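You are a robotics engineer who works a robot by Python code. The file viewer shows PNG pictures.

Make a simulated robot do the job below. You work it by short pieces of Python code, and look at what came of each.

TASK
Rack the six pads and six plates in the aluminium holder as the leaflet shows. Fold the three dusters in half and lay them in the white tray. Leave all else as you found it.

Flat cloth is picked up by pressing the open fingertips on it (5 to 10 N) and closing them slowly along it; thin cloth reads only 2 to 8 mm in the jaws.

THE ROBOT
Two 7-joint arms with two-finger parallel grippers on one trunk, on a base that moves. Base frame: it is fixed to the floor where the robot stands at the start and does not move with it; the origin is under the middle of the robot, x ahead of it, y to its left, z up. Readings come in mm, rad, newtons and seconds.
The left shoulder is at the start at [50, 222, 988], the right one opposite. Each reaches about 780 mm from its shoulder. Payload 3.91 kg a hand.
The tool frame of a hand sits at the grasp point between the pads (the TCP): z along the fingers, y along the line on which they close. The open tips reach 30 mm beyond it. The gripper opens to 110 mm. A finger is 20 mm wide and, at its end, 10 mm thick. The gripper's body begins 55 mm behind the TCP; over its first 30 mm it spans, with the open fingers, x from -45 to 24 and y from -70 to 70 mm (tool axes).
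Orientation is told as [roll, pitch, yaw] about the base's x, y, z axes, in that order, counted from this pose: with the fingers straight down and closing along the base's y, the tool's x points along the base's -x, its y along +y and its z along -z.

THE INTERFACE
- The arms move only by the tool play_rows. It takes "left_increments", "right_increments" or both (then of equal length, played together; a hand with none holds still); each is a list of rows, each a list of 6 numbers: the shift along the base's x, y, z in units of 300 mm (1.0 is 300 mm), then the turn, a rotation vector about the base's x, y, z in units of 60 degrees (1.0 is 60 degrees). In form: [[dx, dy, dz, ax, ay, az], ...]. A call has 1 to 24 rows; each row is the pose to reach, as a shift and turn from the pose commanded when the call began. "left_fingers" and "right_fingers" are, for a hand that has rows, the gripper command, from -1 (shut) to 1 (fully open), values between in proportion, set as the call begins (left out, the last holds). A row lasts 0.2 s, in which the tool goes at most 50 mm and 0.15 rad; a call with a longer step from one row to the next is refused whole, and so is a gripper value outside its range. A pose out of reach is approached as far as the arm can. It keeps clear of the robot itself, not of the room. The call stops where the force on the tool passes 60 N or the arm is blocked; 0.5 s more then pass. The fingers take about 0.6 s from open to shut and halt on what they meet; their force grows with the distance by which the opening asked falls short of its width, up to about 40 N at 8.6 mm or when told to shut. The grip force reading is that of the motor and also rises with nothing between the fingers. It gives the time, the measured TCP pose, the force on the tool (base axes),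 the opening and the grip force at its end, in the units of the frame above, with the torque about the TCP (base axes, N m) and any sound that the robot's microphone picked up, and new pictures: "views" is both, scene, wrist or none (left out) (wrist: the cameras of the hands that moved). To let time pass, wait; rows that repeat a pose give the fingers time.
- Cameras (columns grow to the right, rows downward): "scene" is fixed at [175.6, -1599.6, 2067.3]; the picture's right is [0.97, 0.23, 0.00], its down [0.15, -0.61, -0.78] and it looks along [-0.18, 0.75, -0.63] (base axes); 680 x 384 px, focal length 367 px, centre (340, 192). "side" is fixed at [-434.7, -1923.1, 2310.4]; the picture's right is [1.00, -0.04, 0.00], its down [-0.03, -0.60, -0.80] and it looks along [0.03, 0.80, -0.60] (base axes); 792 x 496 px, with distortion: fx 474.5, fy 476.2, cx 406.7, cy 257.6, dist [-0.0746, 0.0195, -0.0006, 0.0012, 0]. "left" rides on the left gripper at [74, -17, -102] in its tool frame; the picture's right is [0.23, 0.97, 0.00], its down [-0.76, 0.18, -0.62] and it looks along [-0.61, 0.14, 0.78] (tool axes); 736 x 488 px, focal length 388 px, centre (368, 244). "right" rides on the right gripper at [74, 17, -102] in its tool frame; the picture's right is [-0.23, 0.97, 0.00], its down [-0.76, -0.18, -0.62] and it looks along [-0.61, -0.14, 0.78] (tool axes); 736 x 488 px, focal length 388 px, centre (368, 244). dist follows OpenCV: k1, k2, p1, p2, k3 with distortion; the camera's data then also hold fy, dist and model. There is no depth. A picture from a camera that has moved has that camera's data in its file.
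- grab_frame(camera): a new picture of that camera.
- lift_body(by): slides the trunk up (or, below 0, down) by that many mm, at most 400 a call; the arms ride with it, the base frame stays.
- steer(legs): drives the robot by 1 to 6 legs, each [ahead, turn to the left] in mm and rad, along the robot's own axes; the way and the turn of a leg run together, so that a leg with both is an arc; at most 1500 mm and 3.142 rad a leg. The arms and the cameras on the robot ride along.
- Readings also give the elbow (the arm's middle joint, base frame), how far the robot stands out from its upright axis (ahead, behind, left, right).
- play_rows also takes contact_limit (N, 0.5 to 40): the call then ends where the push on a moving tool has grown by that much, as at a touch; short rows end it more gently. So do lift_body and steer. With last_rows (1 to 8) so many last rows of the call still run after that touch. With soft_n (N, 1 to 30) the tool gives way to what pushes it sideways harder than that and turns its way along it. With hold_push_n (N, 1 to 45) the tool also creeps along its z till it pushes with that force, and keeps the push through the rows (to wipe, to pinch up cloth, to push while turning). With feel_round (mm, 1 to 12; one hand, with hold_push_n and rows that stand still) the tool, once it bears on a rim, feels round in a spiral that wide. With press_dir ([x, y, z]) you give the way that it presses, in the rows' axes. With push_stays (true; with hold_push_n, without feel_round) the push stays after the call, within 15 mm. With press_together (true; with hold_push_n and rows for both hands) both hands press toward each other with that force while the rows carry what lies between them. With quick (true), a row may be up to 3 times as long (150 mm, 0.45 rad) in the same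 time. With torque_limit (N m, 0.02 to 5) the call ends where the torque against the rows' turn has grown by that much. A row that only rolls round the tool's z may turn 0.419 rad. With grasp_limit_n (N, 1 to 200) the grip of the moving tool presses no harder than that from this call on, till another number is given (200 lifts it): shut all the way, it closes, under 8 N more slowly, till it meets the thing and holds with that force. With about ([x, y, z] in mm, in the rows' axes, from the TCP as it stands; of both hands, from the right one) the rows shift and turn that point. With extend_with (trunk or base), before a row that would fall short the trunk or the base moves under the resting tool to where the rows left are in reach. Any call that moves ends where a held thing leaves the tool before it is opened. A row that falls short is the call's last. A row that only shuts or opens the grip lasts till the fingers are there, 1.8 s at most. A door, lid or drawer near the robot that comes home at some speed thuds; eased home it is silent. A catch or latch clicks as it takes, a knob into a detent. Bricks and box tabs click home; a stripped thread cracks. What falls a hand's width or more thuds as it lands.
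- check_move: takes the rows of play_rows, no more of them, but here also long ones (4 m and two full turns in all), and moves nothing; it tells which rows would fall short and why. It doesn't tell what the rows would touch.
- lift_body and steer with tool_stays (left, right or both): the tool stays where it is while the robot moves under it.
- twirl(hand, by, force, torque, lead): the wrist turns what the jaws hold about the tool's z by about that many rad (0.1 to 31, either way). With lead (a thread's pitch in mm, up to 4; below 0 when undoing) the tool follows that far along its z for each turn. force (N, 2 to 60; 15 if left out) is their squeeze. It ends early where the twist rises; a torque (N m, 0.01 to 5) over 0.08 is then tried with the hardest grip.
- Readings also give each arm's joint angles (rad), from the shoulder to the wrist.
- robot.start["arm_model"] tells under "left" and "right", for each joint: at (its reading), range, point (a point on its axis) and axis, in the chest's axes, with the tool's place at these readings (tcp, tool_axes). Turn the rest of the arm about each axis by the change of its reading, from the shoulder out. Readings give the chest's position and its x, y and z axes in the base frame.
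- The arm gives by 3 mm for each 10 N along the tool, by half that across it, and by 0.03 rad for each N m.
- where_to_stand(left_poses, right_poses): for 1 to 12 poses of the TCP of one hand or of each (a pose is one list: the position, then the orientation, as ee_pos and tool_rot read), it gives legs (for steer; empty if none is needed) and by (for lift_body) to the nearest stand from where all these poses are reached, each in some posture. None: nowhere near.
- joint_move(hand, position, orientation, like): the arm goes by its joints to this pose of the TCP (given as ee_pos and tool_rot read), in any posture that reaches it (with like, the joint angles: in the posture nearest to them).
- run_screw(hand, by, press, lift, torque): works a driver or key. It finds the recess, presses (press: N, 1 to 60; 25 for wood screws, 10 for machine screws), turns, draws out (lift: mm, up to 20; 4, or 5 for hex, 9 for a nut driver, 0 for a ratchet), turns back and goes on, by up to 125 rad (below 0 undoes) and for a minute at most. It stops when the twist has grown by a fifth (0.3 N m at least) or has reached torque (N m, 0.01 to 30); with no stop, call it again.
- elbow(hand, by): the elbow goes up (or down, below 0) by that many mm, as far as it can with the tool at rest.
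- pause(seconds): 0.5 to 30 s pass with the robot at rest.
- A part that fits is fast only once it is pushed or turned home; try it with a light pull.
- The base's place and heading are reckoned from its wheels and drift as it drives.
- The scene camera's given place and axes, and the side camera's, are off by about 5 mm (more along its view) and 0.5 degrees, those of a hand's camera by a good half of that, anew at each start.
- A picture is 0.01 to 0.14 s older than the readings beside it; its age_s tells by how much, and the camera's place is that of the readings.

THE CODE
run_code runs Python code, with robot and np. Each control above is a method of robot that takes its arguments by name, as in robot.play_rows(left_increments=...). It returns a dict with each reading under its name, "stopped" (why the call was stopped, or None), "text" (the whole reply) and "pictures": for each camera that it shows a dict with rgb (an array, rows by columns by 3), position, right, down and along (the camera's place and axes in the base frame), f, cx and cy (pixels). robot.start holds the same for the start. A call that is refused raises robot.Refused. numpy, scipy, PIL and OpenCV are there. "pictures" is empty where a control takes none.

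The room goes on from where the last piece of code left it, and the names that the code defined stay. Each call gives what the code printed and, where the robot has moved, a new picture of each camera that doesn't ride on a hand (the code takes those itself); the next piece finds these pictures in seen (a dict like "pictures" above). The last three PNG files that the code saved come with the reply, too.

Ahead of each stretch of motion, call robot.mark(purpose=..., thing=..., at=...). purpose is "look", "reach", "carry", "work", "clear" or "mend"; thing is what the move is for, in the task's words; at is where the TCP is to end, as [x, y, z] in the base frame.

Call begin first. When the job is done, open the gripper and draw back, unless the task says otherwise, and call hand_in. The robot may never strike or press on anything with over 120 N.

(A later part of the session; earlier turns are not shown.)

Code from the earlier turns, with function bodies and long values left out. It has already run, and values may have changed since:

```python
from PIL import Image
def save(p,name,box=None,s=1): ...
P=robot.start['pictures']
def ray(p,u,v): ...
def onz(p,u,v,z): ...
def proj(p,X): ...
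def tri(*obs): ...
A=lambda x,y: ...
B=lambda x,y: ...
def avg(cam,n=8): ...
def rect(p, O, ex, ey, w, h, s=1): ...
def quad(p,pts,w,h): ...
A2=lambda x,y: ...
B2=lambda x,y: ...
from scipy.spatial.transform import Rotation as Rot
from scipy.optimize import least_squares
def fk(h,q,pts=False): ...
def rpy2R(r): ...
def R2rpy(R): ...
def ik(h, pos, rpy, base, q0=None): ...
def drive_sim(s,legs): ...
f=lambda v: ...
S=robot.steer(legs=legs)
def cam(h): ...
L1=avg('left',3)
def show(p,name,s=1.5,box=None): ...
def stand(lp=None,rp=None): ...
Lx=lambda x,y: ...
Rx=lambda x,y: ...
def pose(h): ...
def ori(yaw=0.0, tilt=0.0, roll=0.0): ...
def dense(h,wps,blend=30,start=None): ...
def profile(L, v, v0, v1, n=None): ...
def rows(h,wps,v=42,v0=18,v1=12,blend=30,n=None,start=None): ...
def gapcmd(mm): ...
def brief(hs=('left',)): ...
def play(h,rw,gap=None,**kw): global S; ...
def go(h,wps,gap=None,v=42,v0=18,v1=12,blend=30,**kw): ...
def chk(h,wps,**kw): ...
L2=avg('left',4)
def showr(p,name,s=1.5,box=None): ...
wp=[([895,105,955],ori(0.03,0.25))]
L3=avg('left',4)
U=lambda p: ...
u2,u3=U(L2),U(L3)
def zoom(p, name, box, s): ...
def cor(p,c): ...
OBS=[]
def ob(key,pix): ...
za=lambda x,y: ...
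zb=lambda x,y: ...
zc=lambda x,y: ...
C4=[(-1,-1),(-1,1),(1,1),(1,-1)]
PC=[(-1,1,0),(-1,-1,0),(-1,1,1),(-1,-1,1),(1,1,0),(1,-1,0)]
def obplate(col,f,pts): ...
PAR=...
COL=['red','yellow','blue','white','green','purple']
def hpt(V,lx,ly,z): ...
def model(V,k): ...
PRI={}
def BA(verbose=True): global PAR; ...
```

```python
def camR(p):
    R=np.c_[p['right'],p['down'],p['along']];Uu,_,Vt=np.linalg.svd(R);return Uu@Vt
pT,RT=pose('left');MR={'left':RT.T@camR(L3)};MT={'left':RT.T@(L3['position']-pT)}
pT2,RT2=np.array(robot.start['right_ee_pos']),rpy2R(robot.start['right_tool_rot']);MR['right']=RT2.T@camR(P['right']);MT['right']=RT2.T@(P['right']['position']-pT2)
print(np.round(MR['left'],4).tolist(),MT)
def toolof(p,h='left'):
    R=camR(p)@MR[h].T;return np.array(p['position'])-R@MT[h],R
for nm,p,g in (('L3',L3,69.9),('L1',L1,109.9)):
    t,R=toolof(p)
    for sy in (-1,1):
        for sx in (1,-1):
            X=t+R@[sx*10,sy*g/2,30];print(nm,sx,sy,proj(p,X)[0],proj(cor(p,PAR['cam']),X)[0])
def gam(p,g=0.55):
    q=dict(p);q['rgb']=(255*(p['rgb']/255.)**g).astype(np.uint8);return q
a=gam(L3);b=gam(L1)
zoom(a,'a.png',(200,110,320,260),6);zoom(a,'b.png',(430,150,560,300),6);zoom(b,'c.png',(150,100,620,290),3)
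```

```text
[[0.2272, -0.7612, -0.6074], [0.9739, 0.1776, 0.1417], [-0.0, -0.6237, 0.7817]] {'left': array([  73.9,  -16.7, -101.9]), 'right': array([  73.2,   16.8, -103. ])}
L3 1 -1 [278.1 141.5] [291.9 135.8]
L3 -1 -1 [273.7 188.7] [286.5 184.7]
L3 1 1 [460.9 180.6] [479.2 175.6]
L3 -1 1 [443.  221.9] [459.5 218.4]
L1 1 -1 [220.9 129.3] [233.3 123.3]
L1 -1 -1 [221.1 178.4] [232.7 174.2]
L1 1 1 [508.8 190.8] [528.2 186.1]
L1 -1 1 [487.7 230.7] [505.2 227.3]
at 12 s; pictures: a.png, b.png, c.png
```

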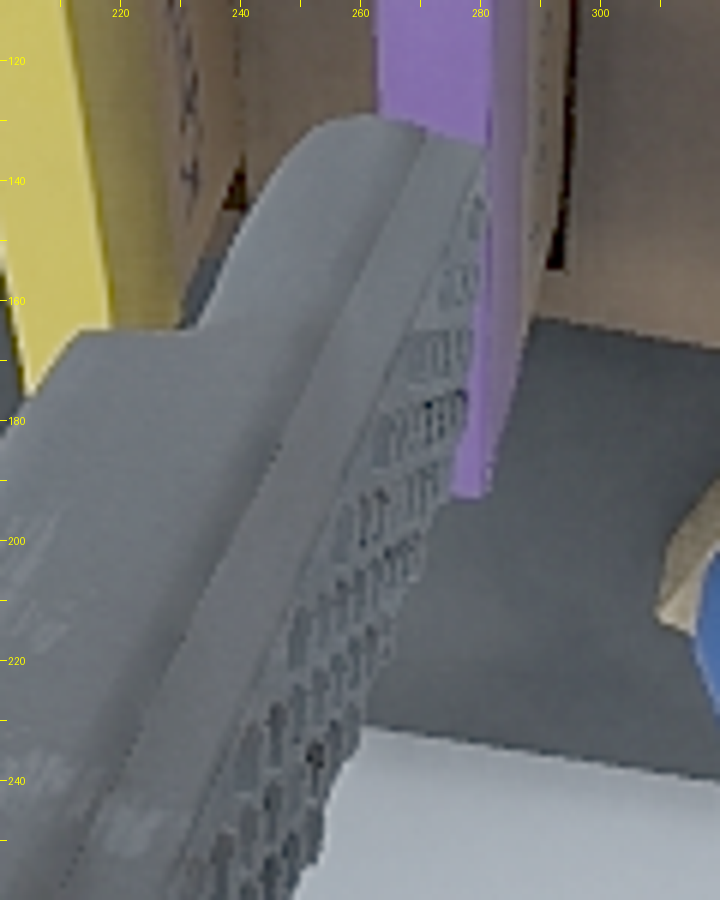

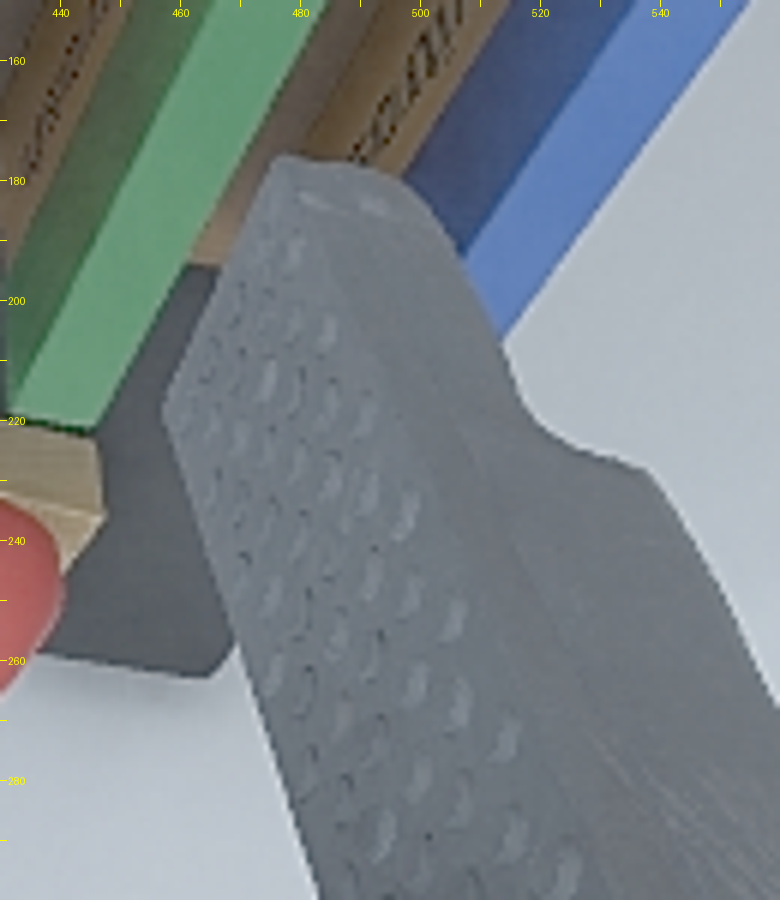

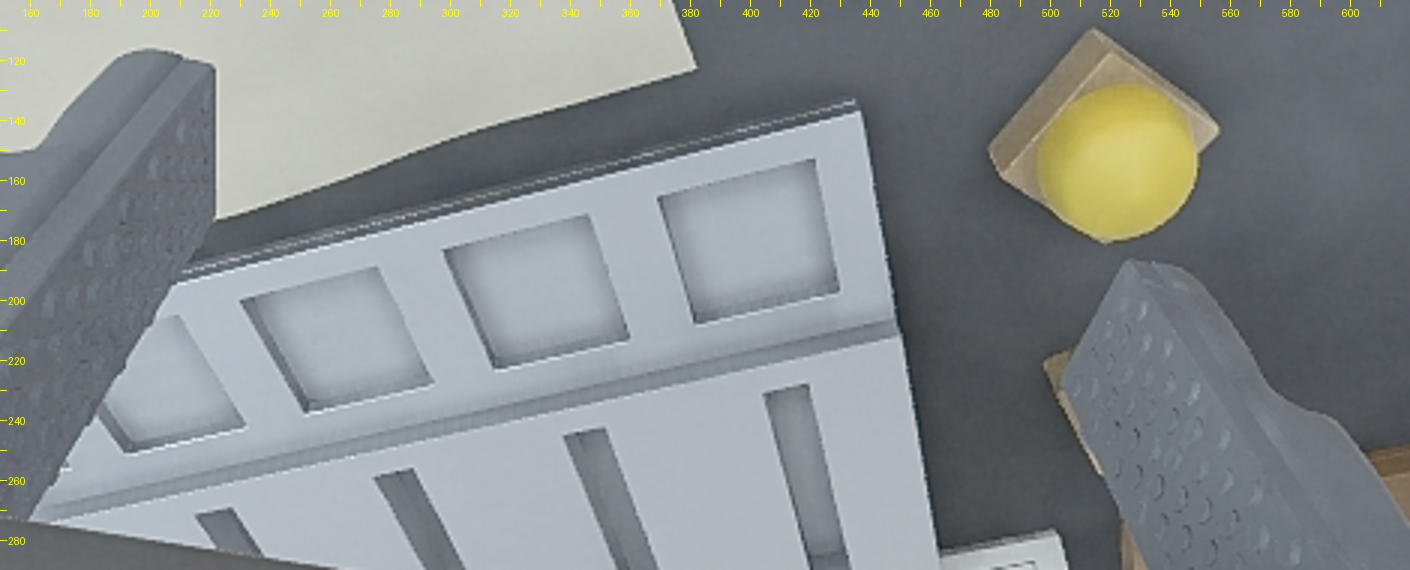

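```python
PAR['fing']=np.array([10,0,30.])
PRI['fing']=lambda V:(V['fing']-[10,0,30])/[0.5,1.5,1.0]*0.7
def obfinger(p,g,sx,sy,uv):
    t,R=toolof(p)
    ob(('fn',lambda V:t+R@[sx*V['fing'][0],sy*(g+V['fing'][1])/2,V['fing'][2]]),(p,)+tuple(uv))
obfinger(L3,69.9,1,-1,(281,134));obfinger(L3,69.9,1,1,(476,175.3));obfinger(L3,69.9,-1,1,(457,219))
for p in (L1,L2):
    obfinger(p,109.9,1,-1,(221.7,121));obfinger(p,109.9,-1,-1,(222,173));obfinger(p,109.9,1,1,(526,186.3));obfinger(p,109.9,-1,1,(504,228))
BA()
c3=cor(L3,PAR['cam']);c1=cor(L1,PAR['cam'])
print('rack top', tri((c1,600+584/6,220+181/6),(c3,)+u3(679,583)[1:]))
print('red base corners', [onz(c3,220+x/4,100+y/4,802) for x,y in ((762,461),(905,484))],[onz(c3,220+x/4,100+y/4,817) for x,y in ((762,510),(910,543),(705,598))])
```

```text
cam [-3.2  1.8  4.6  0.9 -2.3  1.3]
hold [867.3 -97.3  58.4 831.1  53.5  73.3  11.5 -74.3 823.3  36.7]
pl [ 75.    9.7 854.5  20.9]
redapex [1068.2  189.   846.8]
blueapex [1048.5  106.9  851.7]
pl_yellow [963.   17.8  62.1   2.4]
pl_purple [960.9  55.8  48.7 -23.7]
pl_white [958.6  93.9  59.9  -6.2]
pl_red [956.3 131.8  62.5  -2.8]
pl_green [954.1 169.7  60.7   8.2]
pl_blue [951.9 208.2  78.9  19.1]
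fing [10.   2.3 29.1]
rms px 0.62 worst [(('plate', 'blue', -1, -1, 0), 1.8), (('plate', 'green', -1, -1, 0), 1.6), (('plate', 'white', -1, 1, 1), 1.4), (('plate', 'red', -1, 1, 1), 1.3), (('plate', 'green', -1, 1, 1), 1.3)]
rack top (array([915.9, 135.8, 813. ]), [0.3, 0.3])
red base corners [array([1047.7,  171.5,  802. ]), array([1045.2,  204.4,  802. ])] [array([1046.9,  171. ,  817. ]), array([1047.5,  205.5,  817. ]), array([1081.1,  168.9,  817. ])]
at 12 s; pictures: none, as the robot has not moved
```

```python
TILT=0.25
def plate_grasp(col):
    q=PAR['pl_'+col];yaw=PAR['hold'][2]/1000*0+0.060
    R=ori(yaw,TILT);c=np.array([q[0],q[1],PAR['pl'][2]-9])
    return c-R[:,2]*20.5,R
g,R=plate_grasp('red');print(g)
robot.mark(purpose='reach',thing='the red plate',at=g.tolist())
go('left',[(g+[-3,0,45],R),(g,R)],gap=26,v=30,v1=8,blend=20)
L4=avg('left',3)
def over(p,name,keys,box=(150,0,600,330),s=3,g=0.75):
    from PIL import ImageDraw
    zoom(gam(p,g),name,box,s);im=Image.open(name);d=ImageDraw.Draw(im);cp=cor(p,PAR['cam'])
    for k in keys:
        X=model(PAR,k) if isinstance(k,tuple) else k
        u,v=(proj(cp,X)[0]-box[:2])*s;d.ellipse([u-2,v-2,u+2,v+2],fill=(255,0,255))
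    im.save(name)
over(L4,'a.png',[('plate',c)+k for c in COL for k in PC],box=(100,30,650,330),s=3)
```

```text
[951.2 131.5 865.3]
left t 13.5 pos [951.7, 131.4, 864.9] rot [0.0, -0.249, 0.068] F [-0.6, -1.5, -1.6] gap 26.2 grip 0.0 
   q [2.082, 1.337, -1.995, 1.492, 1.529, -1.454, 0.637] elbow [652.0, 265.0, 1023.0] chest z 987.8
   ["left joints allow a turn about the tool's z of: [3.491, -2.269]"]
at 14 s; pictures: scene, side, a.png
```

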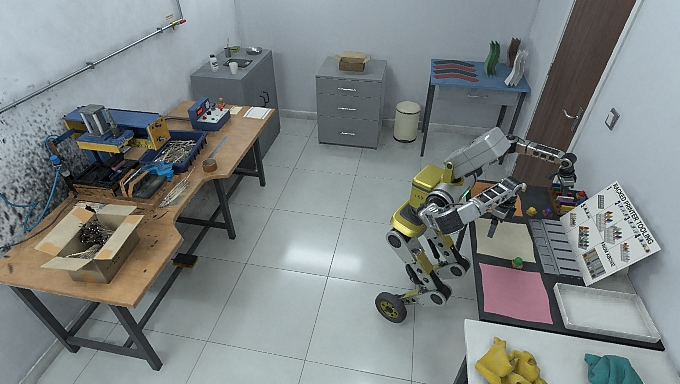

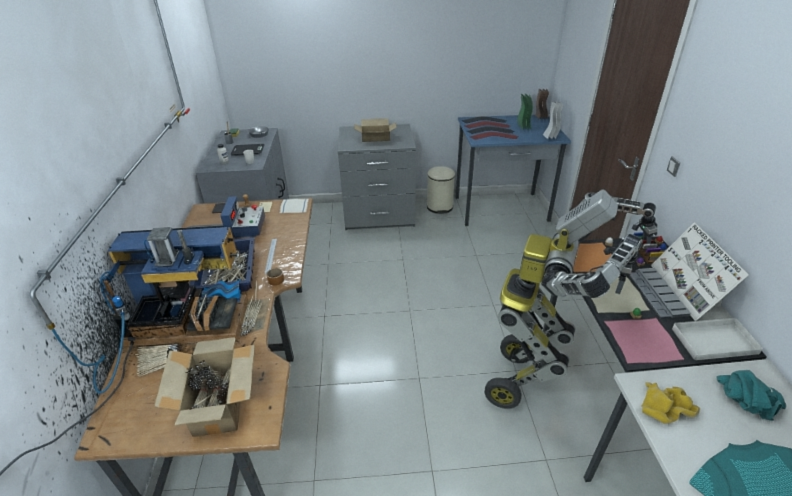

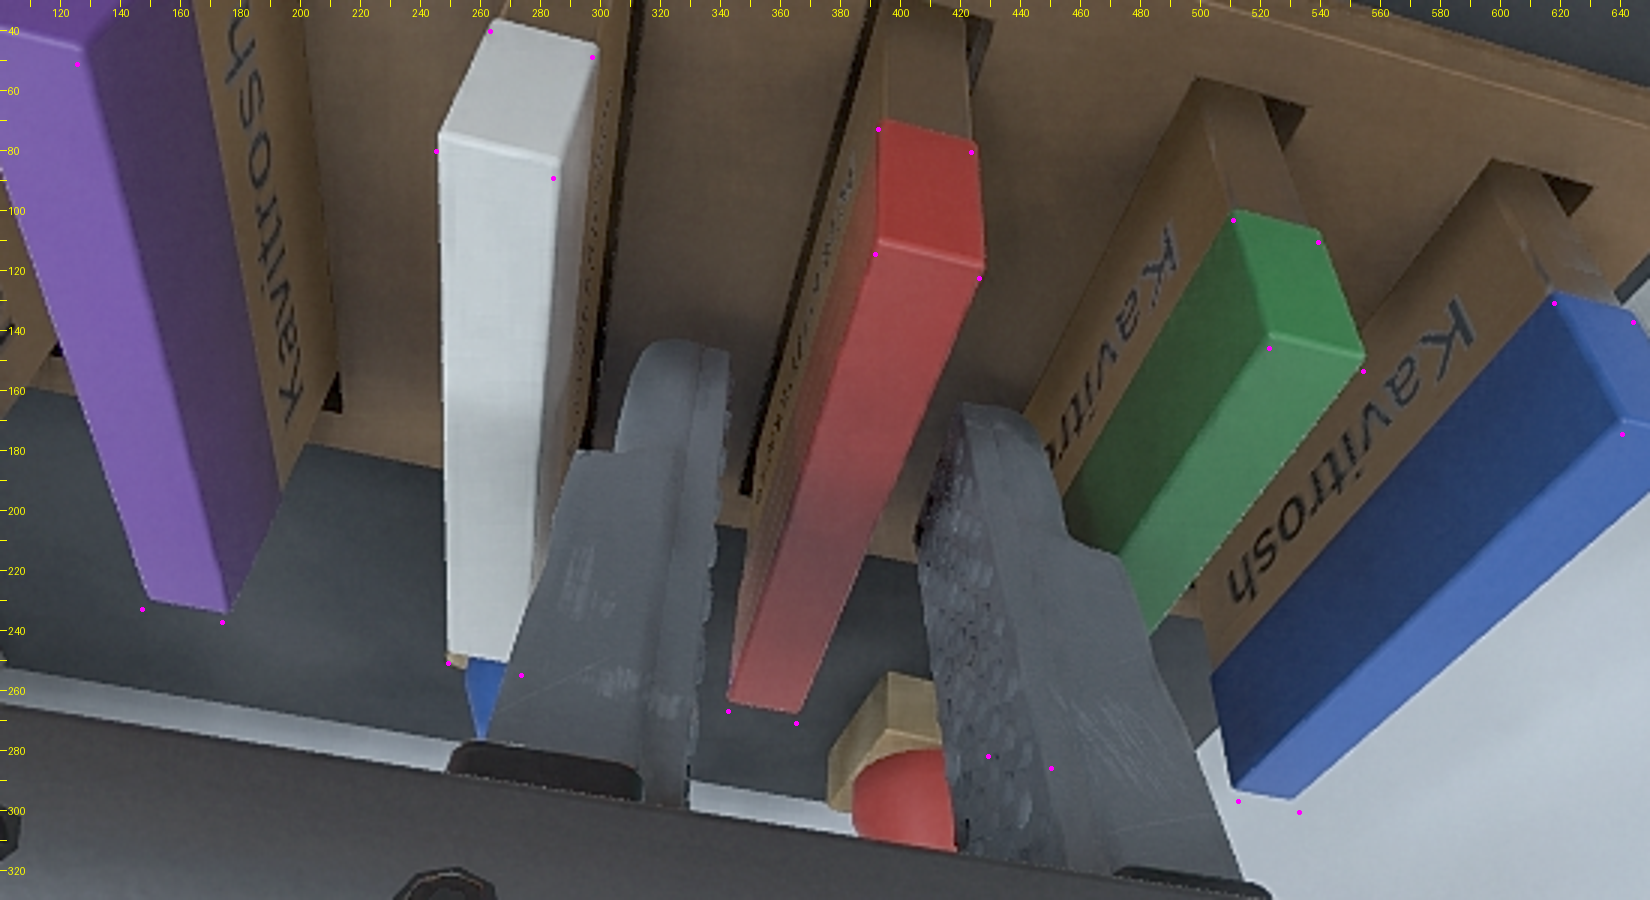

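```python
Z=lambda p,b,s:(lambda x,y:(p,b[0]+x/s,b[1]+y/s))
z4=Z(L4,(100,30),3)
obplate('red',z4,[(985,264),(878,241),(976,144),(881,119),(799,713),(727,701)])
obplate('white',z4,[(559,161),(438,132),(599,44),(495,17),None,(447,652)])
obplate('green',z4,[(1366,355),(1269,335),(1319,231),(1235,209)])
obplate('blue',z4,[None,(1622,421),(1633,311),(1554,292),(1294,799),(1233,789)])
obplate('purple',z4,[(82,47),None,None,None,(227,612),(150,599)])
obfinger(L4,26.2,1,-1,z4(729,352)[1:]);obfinger(L4,26.2,1,1,z4(962,402)[1:]);obfinger(L4,26.2,-1,1,z4(916,537)[1:])
BA()
def hold(h,n=1,gap=None,**kw): return play(h,[[0]*6]*n,gap,**kw)
hold('left',1,gap=0)
pg,Rg=pose('left')
q=PAR['pl_red'];held=Rg.T@(np.array([q[0],q[1],PAR['pl'][2]])-pg);print('plate top centre in tool',held)
def slot_pose(i,ztop,dx=0,dy=0,dyaw=0):
    R=ori(PAR['hold'][2]/1000+dyaw,TILT);c=hpt(PAR,dx,-i*PAR['hold'][4]+dy,ztop)
    return c-R@np.array([held[0],0,held[2]]),R
t,R=slot_pose(0,900);print(t)
wp=[(pg+[0,0,66],Rg),(t+[8,30,22],R),(t,R)]
chk('left',wp,blend=[28,25])
```

```text
cam [-3.3  3.2  4.9 11.3 -1.6  3.4]
hold [870.8 -97.1  54.8 824.4  54.6  74.6  11.8 -76.  816.9  37.4]
pl [ 74.2   9.8 853.5  21. ]
redapex [1067.5  188.9  844.8]
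blueapex [1046.2  106.6  851.1]
pl_yellow [961.7  17.9  63.3   0.4]
pl_purple [959.8  55.9  56.9 -23.1]
pl_white [957.4  93.7  56.6   2. ]
pl_red [955.4 131.7  55.9   0. ]
pl_green [953.2 169.6  57.2  14. ]
pl_blue [951.1 207.3  54.8  22.1]
fing [10.   2.5 29.3]
rms px 0.74 worst [(('plate', 'yellow', -1, -1, 1), 2.4), (('plate', 'blue', -1, -1, 0), 2.3), (('plate', 'green', -1, -1, 0), 1.9), (('plate', 'white', -1, -1, 0), 1.8), (('plate', 'yellow', -1, 1, 0), 1.6)]
left t 14.1 pos [951.7, 131.3, 865.2] rot [0.0, -0.251, 0.066] F [-0.5, -1.6, -0.7] gap 9.4 grip 39.7 
   q [2.082, 1.339, -1.995, 1.492, 1.529, -1.454, 0.637] elbow [652.0, 265.0, 1023.0] chest z 987.8
   ["left joints allow a turn about the tool's z of: [3.491, -2.269]"]
plate top centre in tool [-0.7  0.2 12.2]
[867.1 -97.3 911.7]
10 rows: every row is in reach
at 14 s; pictures: scene, side
```

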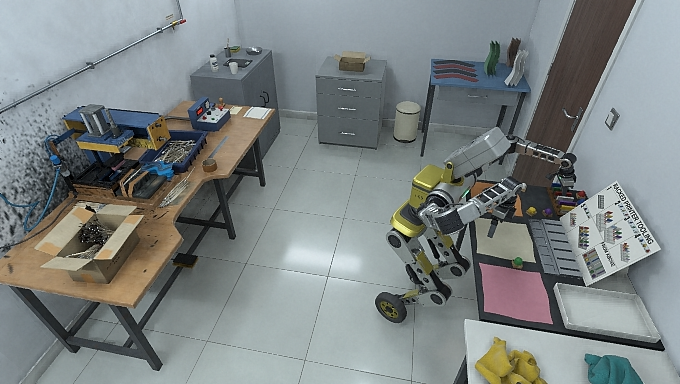

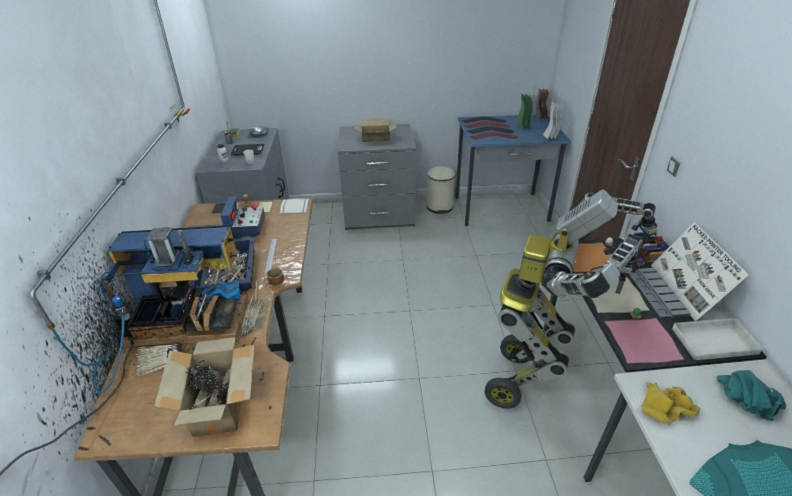

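```python
robot.mark(purpose='carry',thing='the red plate',at=(t-[0,0,40]).tolist())
wp=[(pg+[0,0,72],Rg),(t+[6,20,24],R),(t,R)]
go('left',wp,blend=[28,25],v0=12,v1=8)
L5=avg('left',3)
HK=[('slot',i)+c for i in range(6) for c in C4]+[('pocket',i)+c for i in range(6) for c in C4]
over(L5,'a.png',HK,box=(0,0,560,330),s=3)
showr(L5,'b.png',2.2,(0,0,736,340))
```

```text
left t 16.9 pos [866.6, -98.0, 910.8] rot [0.003, -0.25, 0.052] F [-0.9, -0.7, -2.9] gap 9.4 grip 40.3 
   q [2.098, 0.901, -1.909, 1.778, 1.656, -1.529, 1.314] elbow [713.0, 167.0, 1083.0] chest z 988.7
   ["left joints allow a turn about the tool's z of: [4.189, -1.745]"]
at 17 s; pictures: scene, side, a.png, b.png
```

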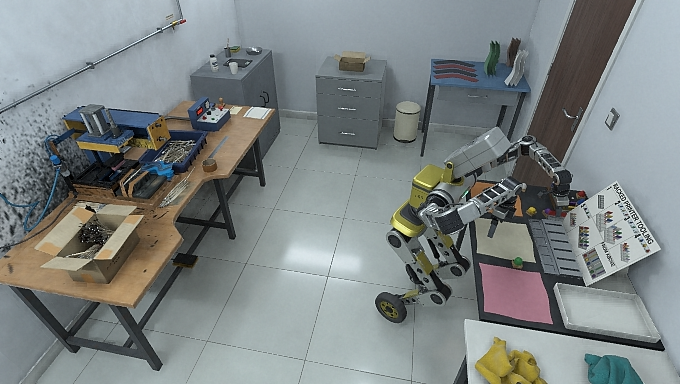

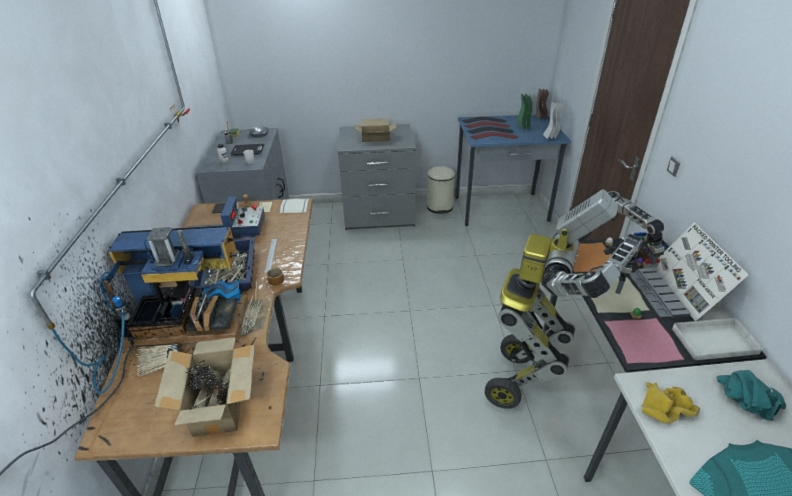

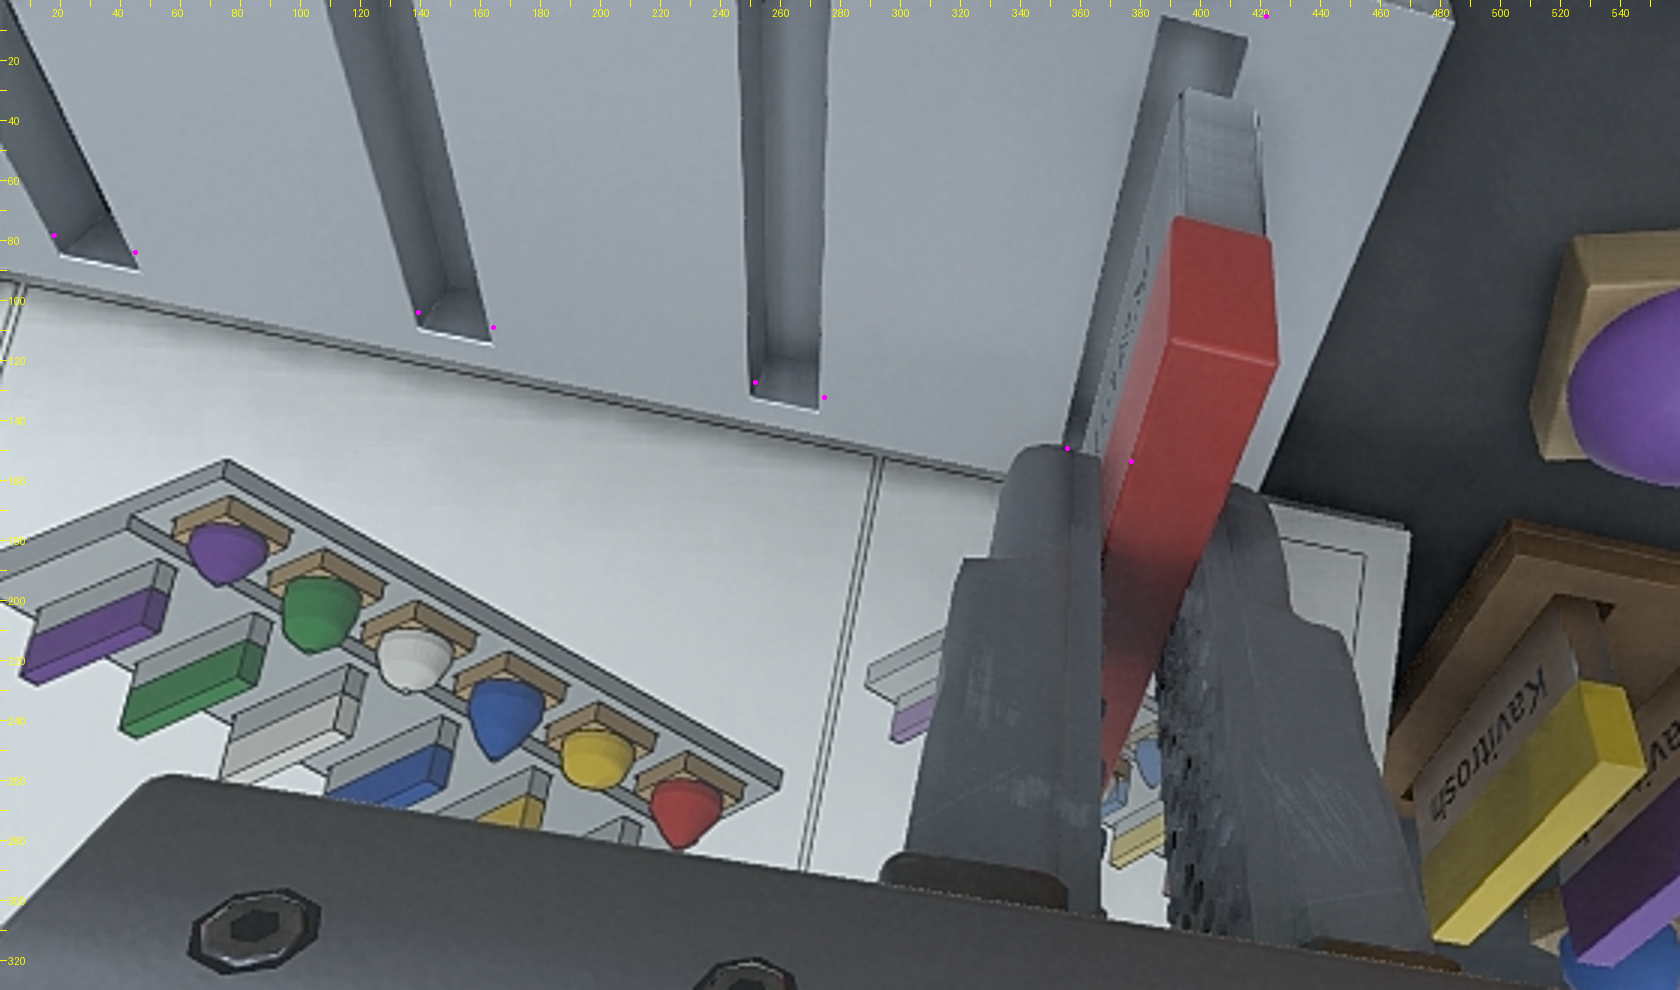

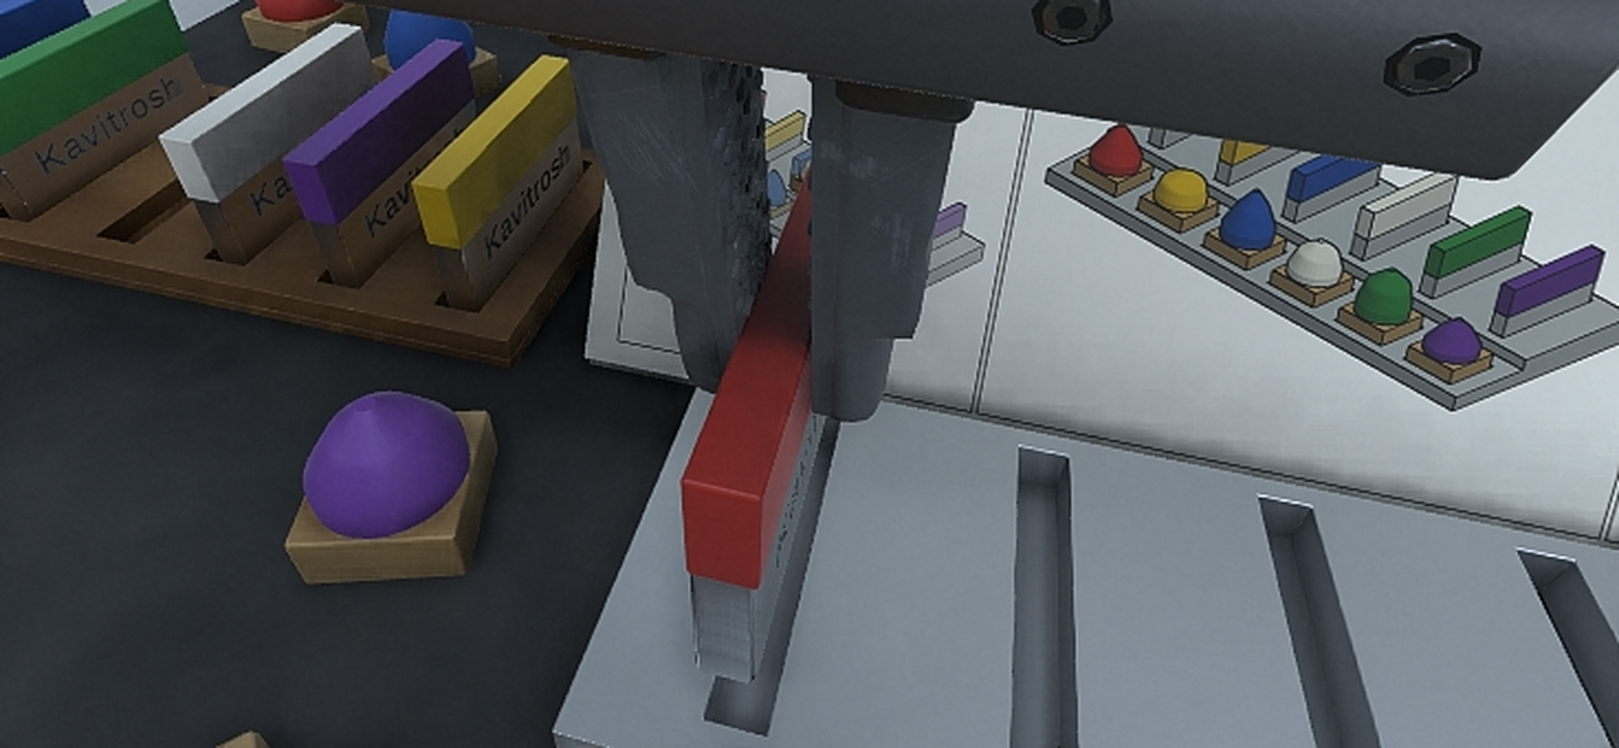

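```python
z5=Z(L5,(0,0),3);u5=U(L5)
for i,(a,b) in {3:((59,256),(141,272)),2:((417,329),(494,345)),1:((750,397),(819,411))}.items():
    ob(('slot',i,1,-1),z5(*a));ob(('slot',i,1,1),z5(*b))
ob(('slot',0,-1,-1),z5(1162,15));ob(('slot',0,-1,1),z5(1249,37))
obplate('yellow',u5,[(411,182),(442,192),(425,241),(458,249),(541,56),(569,58)])
obplate('purple',u5,[(283,157),(309,166),(302,217),(331,225),(434,40),(462,43)])
obplate('white',u5,[(160,137),(186,143),(186,197),(213,203),(334,24),(361,27)])
PICS={}
def BA(verbose=True,only=None):
    global PAR
    for o in OBS:
        if id(o[1]) not in PICS: PICS[id(o[1])]=o[1];PAR['n%d'%id(o[1])]=np.zeros(6)
    ks=[k for k in PAR if only is None or k in only];sz=np.cumsum([0]+[len(PAR[k]) for k in ks])
    def un(x):
        V=dict(PAR);V.update({k:x[sz[i]:sz[i+1]] for i,k in enumerate(ks)});return V
    grp={i:[j for j,o in enumerate(OBS) if id(o[1])==i] for i in PICS};UV=np.array([o[2:4] for o in OBS]);fixed=[o[0][0]=='fn' and len(o[0])==2 for o in OBS]
    def f(x):
        V=un(x);r=np.zeros((len(OBS),2));X=np.array([model(V,o[0]) for o in OBS])
        for i,js in grp.items():
            a=[j for j in js if fixed[j]];b=[j for j in js if not fixed[j]]
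            if a: r[a]=proj(cor(PICS[i],V['cam']),X[a])-UV[a]
            if b: r[b]=proj(cor(PICS[i],V['cam']+V['n%d'%i]),X[b])-UV[b]
        pr=[V['cam']/[3,3,3,5,5,5]*0.6]+[[(V[k][2]-V['hold'][2])/30,V[k][3]/60] for k in V if k.startswith('pl_')]+[g(V) for g in PRI.values()]+[V['n%d'%i]/[.6,.6,.6,2.5,2.5,2.5]*0.6 for i in PICS]
        return np.concatenate([r.ravel()]+pr)
    s=least_squares(f,np.concatenate([PAR[k] for k in ks]),loss='soft_l1',f_scale=1.0,max_nfev=12,x_scale='jac')
    PAR=un(s.x);e=np.linalg.norm(s.fun[:2*len(OBS)].reshape(-1,2),axis=1)
    if verbose:
        for k in ks:print(k,PAR[k])
    print('rms px',np.sqrt((e**2).mean()).round(2),'worst',[(OBS[i][0][:5] if OBS[i][0][0]!='fn' else i,round(float(e[i]),1)) for i in np.argsort(-e)[:5]])
import time;t0=time.time();BA();print(time.time()-t0)
def held_fit(p,pts,low=None):
    # plate pose in world from the picture: centre, yaw, roll, pitch
    cp=cor(p,PAR['cam']);g=PAR['pl'];t,R=toolof(p)
    K=[(c,uv) for c,uv in zip(PC,pts) if uv]
    def f(x):
        Rp=Rot.from_euler('xyz',x[3:]/1000).as_matrix()
        r=[proj(cp,x[:3]+Rp@[c[0]*g[0]/2,c[1]*g[1]/2,-c[2]*g[3]])[0]-uv for c,uv in K]
        rr=R2rpy(R)*1000
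        return np.r_[np.concatenate(r),(x[3]-rr[0])/5,(x[4]-rr[1]-TILT*1000)/8,(x[5]-rr[2])/5,(R.T@(x[:3]-t)-held)/[2,2,1]*0.7]
    s=least_squares(f,np.r_[t+R@held,0,0,55]);return s.x,R.T@(s.x[:3]-t),s.fun
print(held_fit(L5,[z5(*a)[1:] for a in [(1279,361),(1171,339),(1271,239),(1174,215)]]))
c5=cor(L5,PAR['cam']);t5,R5=toolof(L5)
for H in (44,46,48,50):
    c=t5+R5@held;print(H,proj(c5,[c+Rot.from_euler('z',.052).as_matrix()@[-37.1,s*4.5,-H] for s in (-1,1)])*3)
```

```text
cam [-3.3  2.4  4.6  5.4 -2.   3.2]
hold [874.5 -97.3  57.8 822.3  55.3  75.7  12.1 -77.1 814.6  38. ]
pl [ 74.5   9.7 854.7  20.5]
redapex [1064.8  187.5  848.1]
blueapex [1045.1  106.5  852.9]
pl_yellow [961.7  18.1  57.1  12. ]
pl_purple [959.5  56.1  51.6  -2.4]
pl_white [957.4  93.7  53.3   4. ]
pl_red [955.4 131.6  57.8  -2.2]
pl_green [953.3 169.2  59.1   8.9]
pl_blue [951.2 207.1  63.6  14.8]
fing [10.   2.5 29.1]
n139814398484928 [-0.3 -0.  -0.2 -1.   1.1 -1.8]
n139814482973696 [-0.1 -0.2  0.1 -1.1  2.3 -0.4]
n139814386778752 [ 0.2 -0.5  0.7 -0.9 -0.9  1.4]
n139814386988928 [-0.1  0.4 -0.4 -4.1 -0.4  0.7]
n139814386793472 [ 0.8 -0.4 -0.3  0.6 -1.7  1.2]
rms px 0.69 worst [(('plate', 'blue', -1, -1, 0), 2.2), (('plate', 'purple', -1, 1, 0), 2.0), (('plate', 'green', -1, -1, 0), 1.8), (('plate', 'white', -1, -1, 0), 1.7), (('plate', 'red', -1, 1, 1), 1.6)]
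1.9970228672027588
(array([870.8, -97.9, 900.3,   2.7,   1.9,  52.4]), array([-1.4, -0. , 11.3]), array([-0.6,  0.2,  0.4, -0.6, -0.4,  0. ,  0.7,  0.3, -0.1,  0.3,  0.1, -0.3, -0.1, -0.7]))
44 [[1184.1  100.1]
 [1261.2  120.1]]
46 [[1184.2   91.9]
 [1260.6  111.8]]
48 [[1184.4   83.9]
 [1260.1  103.7]]
50 [[1184.6   76.1]
 [1259.6   95.8]]
at 17 s; pictures: none, as the robot has not moved
```

```python
held=np.array([-1.4,0,11.3]);PH=46.5
ns=(onz(c5,*z5(1162,15)[1:],822.3)+onz(c5,*z5(1249,37)[1:],822.3))/2;print('slot near end',ns,model(PAR,('slot',0,-1,0)))
t,R=slot_pose(0,822.3+PH+5,dx=-0.5);print(t)
go('left',[(t,R)],v=12,v0=10,v1=5)
L6=avg('left',3)
over(L6,'a.png',HK,box=(200,0,500,200),s=5)
```

```text
slot near end [ 837.5 -100.1  822.3] [836.7 -99.5 822.3]
[869.8 -97.6 884.4]
left t 17.7 pos [870.5, -96.8, 885.0] rot [-0.005, -0.251, 0.058] F [-1.8, -1.0, -4.0] gap 9.4 grip 40.2 
   q [2.046, 0.918, -1.923, 1.796, 1.611, -1.473, 1.328] elbow [716.0, 169.0, 1072.0] chest z 988.7
   ["left joints allow a turn about the tool's z of: [4.189, -1.571]"]
at 18 s; pictures: scene, side, a.png
```

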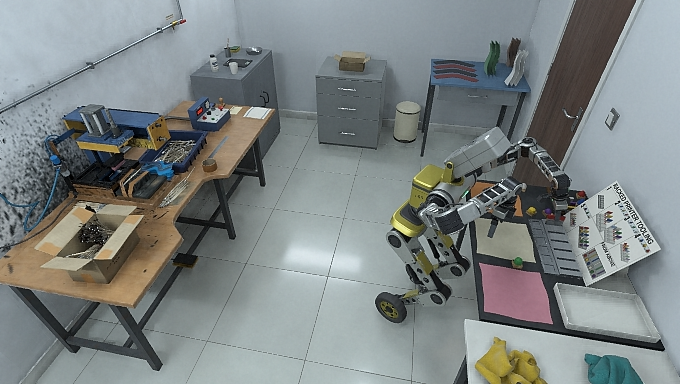

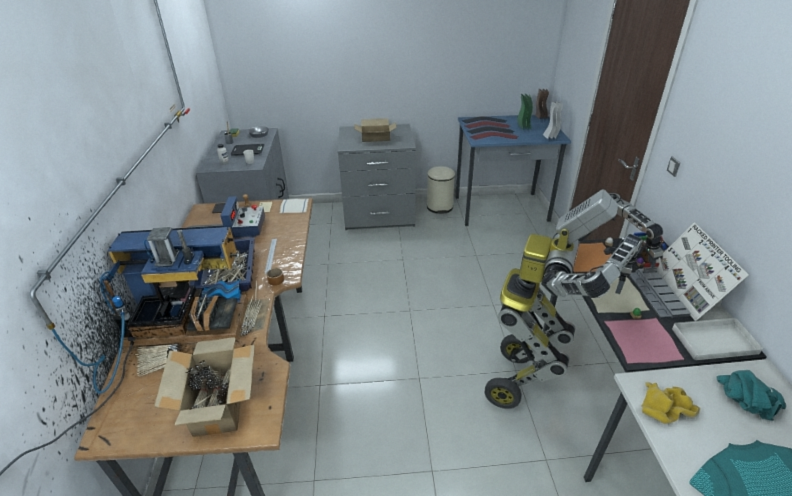

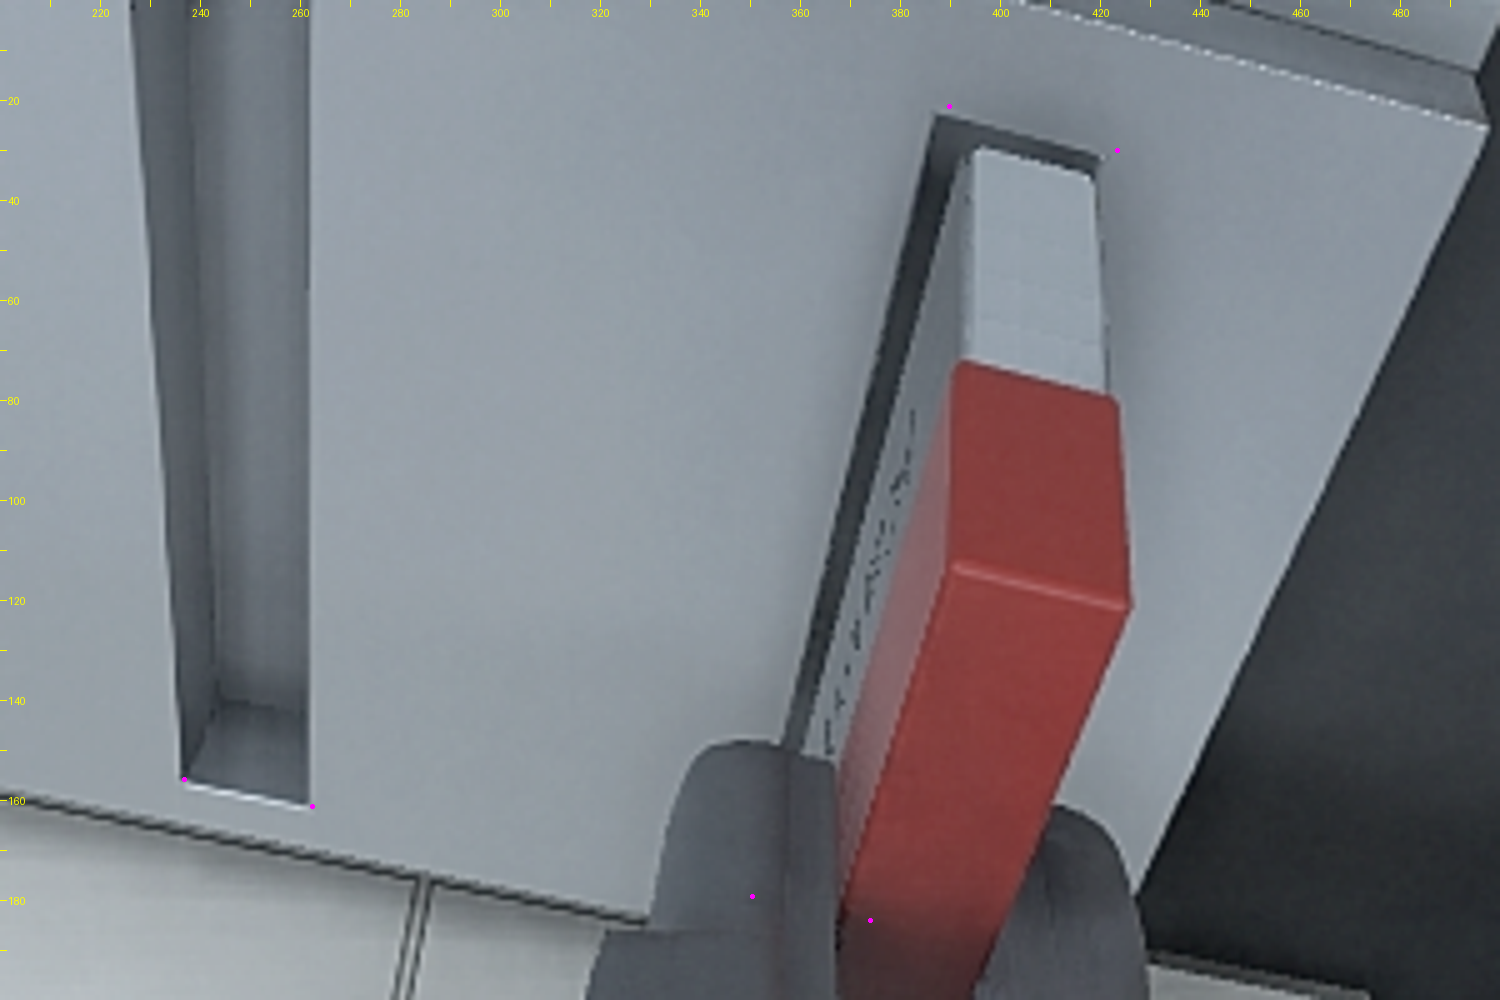

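```python
CMD={'left':(np.array([870.0,-97.2,885.2]),rpy2R([-.005,-.249,.059])),'right':pose('right')}
_dense=dense
def dense(h,wps,blend=30,start=None): return _dense(h,wps,blend,CMD[h] if start is None else start)
def upd(h,rw):
    if S['stopped']: CMD[h]=pose(h)
    else:
        r=np.array(rw[-1]);CMD[h]=(CMD[h][0]+r[:3]*300,Rot.from_rotvec(r[3:]*np.pi/3).as_matrix()@CMD[h][1])
def play(h,rw,gap=None,**kw):
    global S
    a={h+'_increments':rw}
    if gap is not None: a[h+'_fingers']=gapcmd(gap)
    S=robot.play_rows(**a,**kw);upd(h,rw);brief((h,));return S
z6=Z(L6,(200,0),5)
ob(('slot',0,-1,-1),z6(936,113));ob(('slot',0,-1,1),z6(1104,157));ob(('slot',1,1,-1),z6(181,783));ob(('slot',1,1,1),z6(310,810))
BA()
c6=cor(L6,PAR['cam'])
x,hh,_=held_fit(L6,[z6(*a)[1:] for a in [(1133,606),(948,565),(1118,399),(955,357)]]);print(x,hh)
zb_=x[2]-PH;hz=PAR['hold'][3]
pb=[onz(c6,*z6(*a)[1:],zb_) for a in ((970,146),(1097,177))];sb=[onz(c6,*z6(*a)[1:],hz) for a in ((936,113),(1104,157))]
print('plate near bottom',pb,np.mean(pb,0));print('slot near',sb,np.mean(sb,0))
```

```text
cam [-3.4  1.1  5.1 -0.1 -1.2  2.7]
hold [877.5 -97.4  58.6 818.8  56.1  77.2  12.3 -78.1 810.6  38.5]
pl [ 74.9   9.7 854.2  20.5]
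redapex [1066.4  188.2  847.6]
blueapex [1046.4  106.8  852.5]
pl_yellow [962.6  18.2  60.3  11.4]
pl_purple [960.4  56.2  53.   -5.5]
pl_white [958.2  93.8  56.    4.3]
pl_red [956.1 131.7  60.8  -2.8]
pl_green [953.9 169.4  62.5   7.6]
pl_blue [951.8 207.4  69.   12.6]
fing [10.   2.4 29.8]
n139814398484928 [-0.3 -0.2 -0.3  0.2  0.2 -0.7]
n139814482973696 [-0.  -0.3 -0.   0.8  1.6  1.2]
n139814386778752 [ 0.1 -0.3  0.5 -0.5 -0.9  0.2]
n139814386988928 [-0.3  1.1 -0.4 -2.4  0.6 -0.3]
n139814386793472 [ 0.1 -0.1  0.2  1.3 -0.7 -0.3]
n139814384827072 [ 0.1  0.1 -0.  -0.2 -0.4  0.7]
rms px 0.66 worst [(('plate', 'purple', -1, 1, 0), 2.2), (('plate', 'blue', -1, -1, 0), 2.1), (('plate', 'green', -1, -1, 0), 1.7), (('plate', 'white', -1, 1, 0), 1.7), (('plate', 'white', -1, -1, 0), 1.6)]
[874.1 -97.2 875.   -6.1  -1.2  56.6] [-1.1 -0.4 10.6]
plate near bottom [array([ 836.5, -104.2,  828.5]), array([835.8, -95.5, 828.5])] [836.2 -99.9 828.5]
slot near [array([ 839.2, -106. ,  818.8]), array([838.5, -93.7, 818.8])] [838.8 -99.9 818.8]
at 18 s; pictures: none, as the robot has not moved
```

```python
X=model(PAR,('slot',1,1,-1))
for d in (10,12,14,16): print(d,(proj(c6,X-[0,0,d])[0]-[200,0])*5)
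held=np.array([-1.0,0,10.8])
R=ori(0.0586,TILT);p0=CMD['left'][0].copy()
a=p0+[3.8,0.0,-4];b=a+[0,0,-19]
go('left',[(a,R),(b,R)],v=5,v0=4,v1=3,blend=2,contact_limit=7)
L7=avg('left',2)
over(L7,'a.png',HK,box=(200,0,500,200),s=4)
```

```text
10 [208.1 719.3]
12 [213.2 706.7]
14 [218.3 694.3]
16 [223.3 682.1]
left t 19.7 pos [873.9, -97.3, 866.3] rot [0.002, -0.25, 0.063] F [-3.0, -3.0, -3.3] gap 9.4 grip 40.3 
   q [2.004, 0.913, -1.934, 1.791, 1.578, -1.447, 1.34] elbow [719.0, 167.0, 1065.0] chest z 988.7
STOPPED stopped in row 6 (left hand): the force on the tool changed by as much as was asked; the commanded pose now lies on the row's line, as far along as the tool got
   ["left joints allow a turn about the tool's z of: [4.189, -1.571]", "stopped in row 6 (left hand): the force on the tool changed by as much as was asked; the commanded pose now lies on the row's line, as far along as the tool got"]
at 20 s; pictures: scene, side, a.png
```

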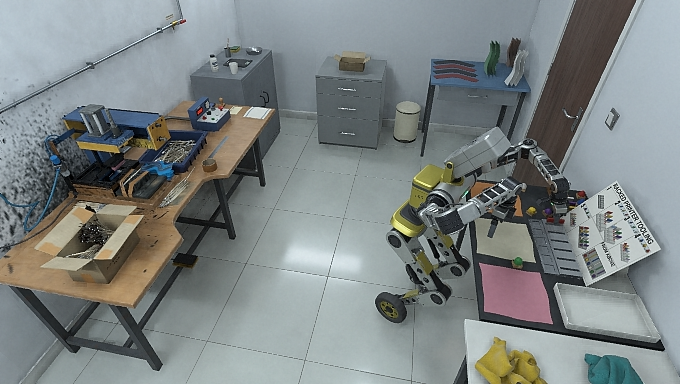

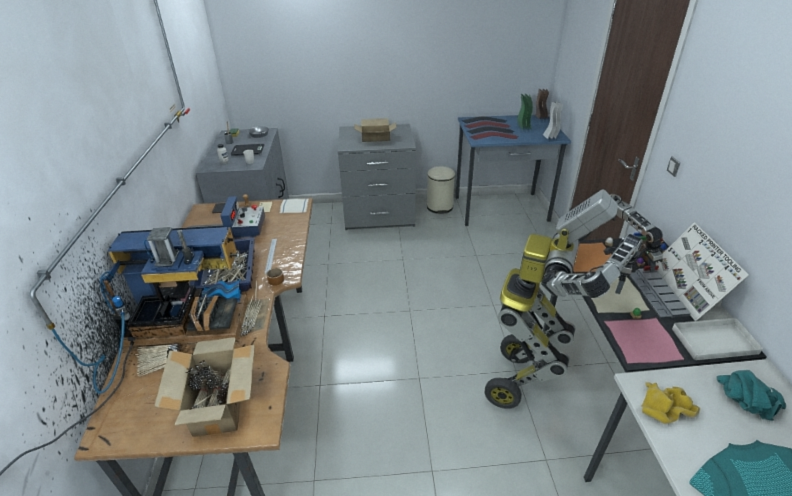

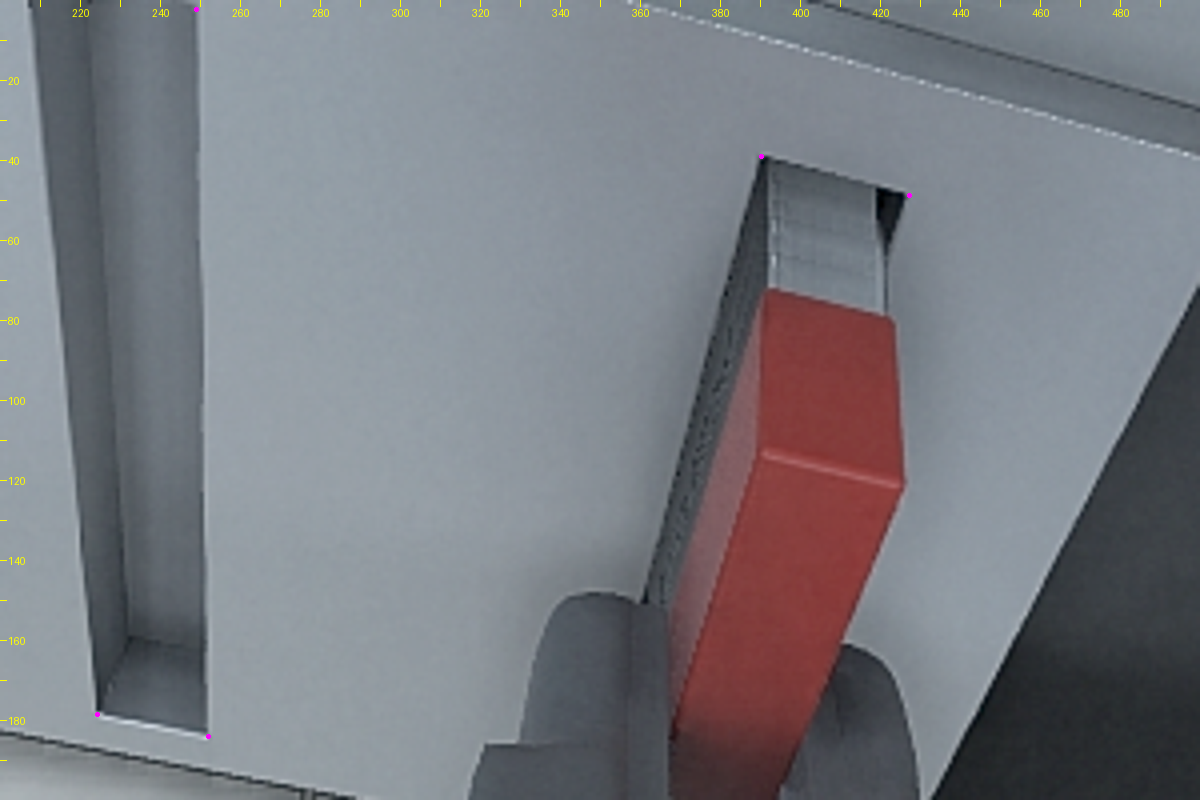

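```python
C=lambda p:cor(p,PAR['cam'])
def ctri(*o): return tri(*[(C(p),u,v) for p,u,v in o])
a=ctri(z5(1410,531),(L1,160+1370/4,120+630/4));print('leaf BL',a)
b=ctri(u2(392,317),u3(1469,207));print('panel 5 top-left',b)
c=ctri(u2(666,715),z5(880,457));print('panel line bottom',c)
d=ctri(u2(799,412),u2(799,412)) if 0 else None
e=ctri(u2(735,466),z5(679,849));print('drawn red apex',e)
f_=ctri(u2(1000,500),z5(22,676));print('drawn purple',f_)
print('slope',(b[0][0]-a[0][0])/(b[0][2]-a[0][2]))
robot.mark(purpose='clear',thing='the red plate',at=(CMD['left'][0]+[0,0,45]).tolist())
hold('left',1,gap=26)
L8=avg('left',2);over(L8,'a.png',HK,box=(200,0,500,300),s=3)
```

```text
leaf BL (array([923.9, -24.1, 804. ]), [0.1, 0.1])
panel 5 top-left (array([991.9, -29.6, 925.4]), [1.0, 1.0])
panel line bottom (array([ 928.1, -133.2,  816.7]), [0.0, 0.0])
drawn red apex (array([ 956.4, -150.8,  891.4]), [0.4, 0.4])
drawn purple (array([ 983.1, -272. ,  864.9]), [0.4, 0.4])
slope 0.5598213489274512
left t 20.2 pos [874.1, -97.3, 866.5] rot [0.002, -0.25, 0.063] F [-1.3, -2.3, -1.5] gap 25.5 grip 0.1 
   q [2.004, 0.913, -1.932, 1.791, 1.578, -1.445, 1.34] elbow [719.0, 167.0, 1065.0] chest z 988.8
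   ["left joints allow a turn about the tool's z of: [4.189, -1.571]"]
at 20 s; pictures: scene, side, a.png
```

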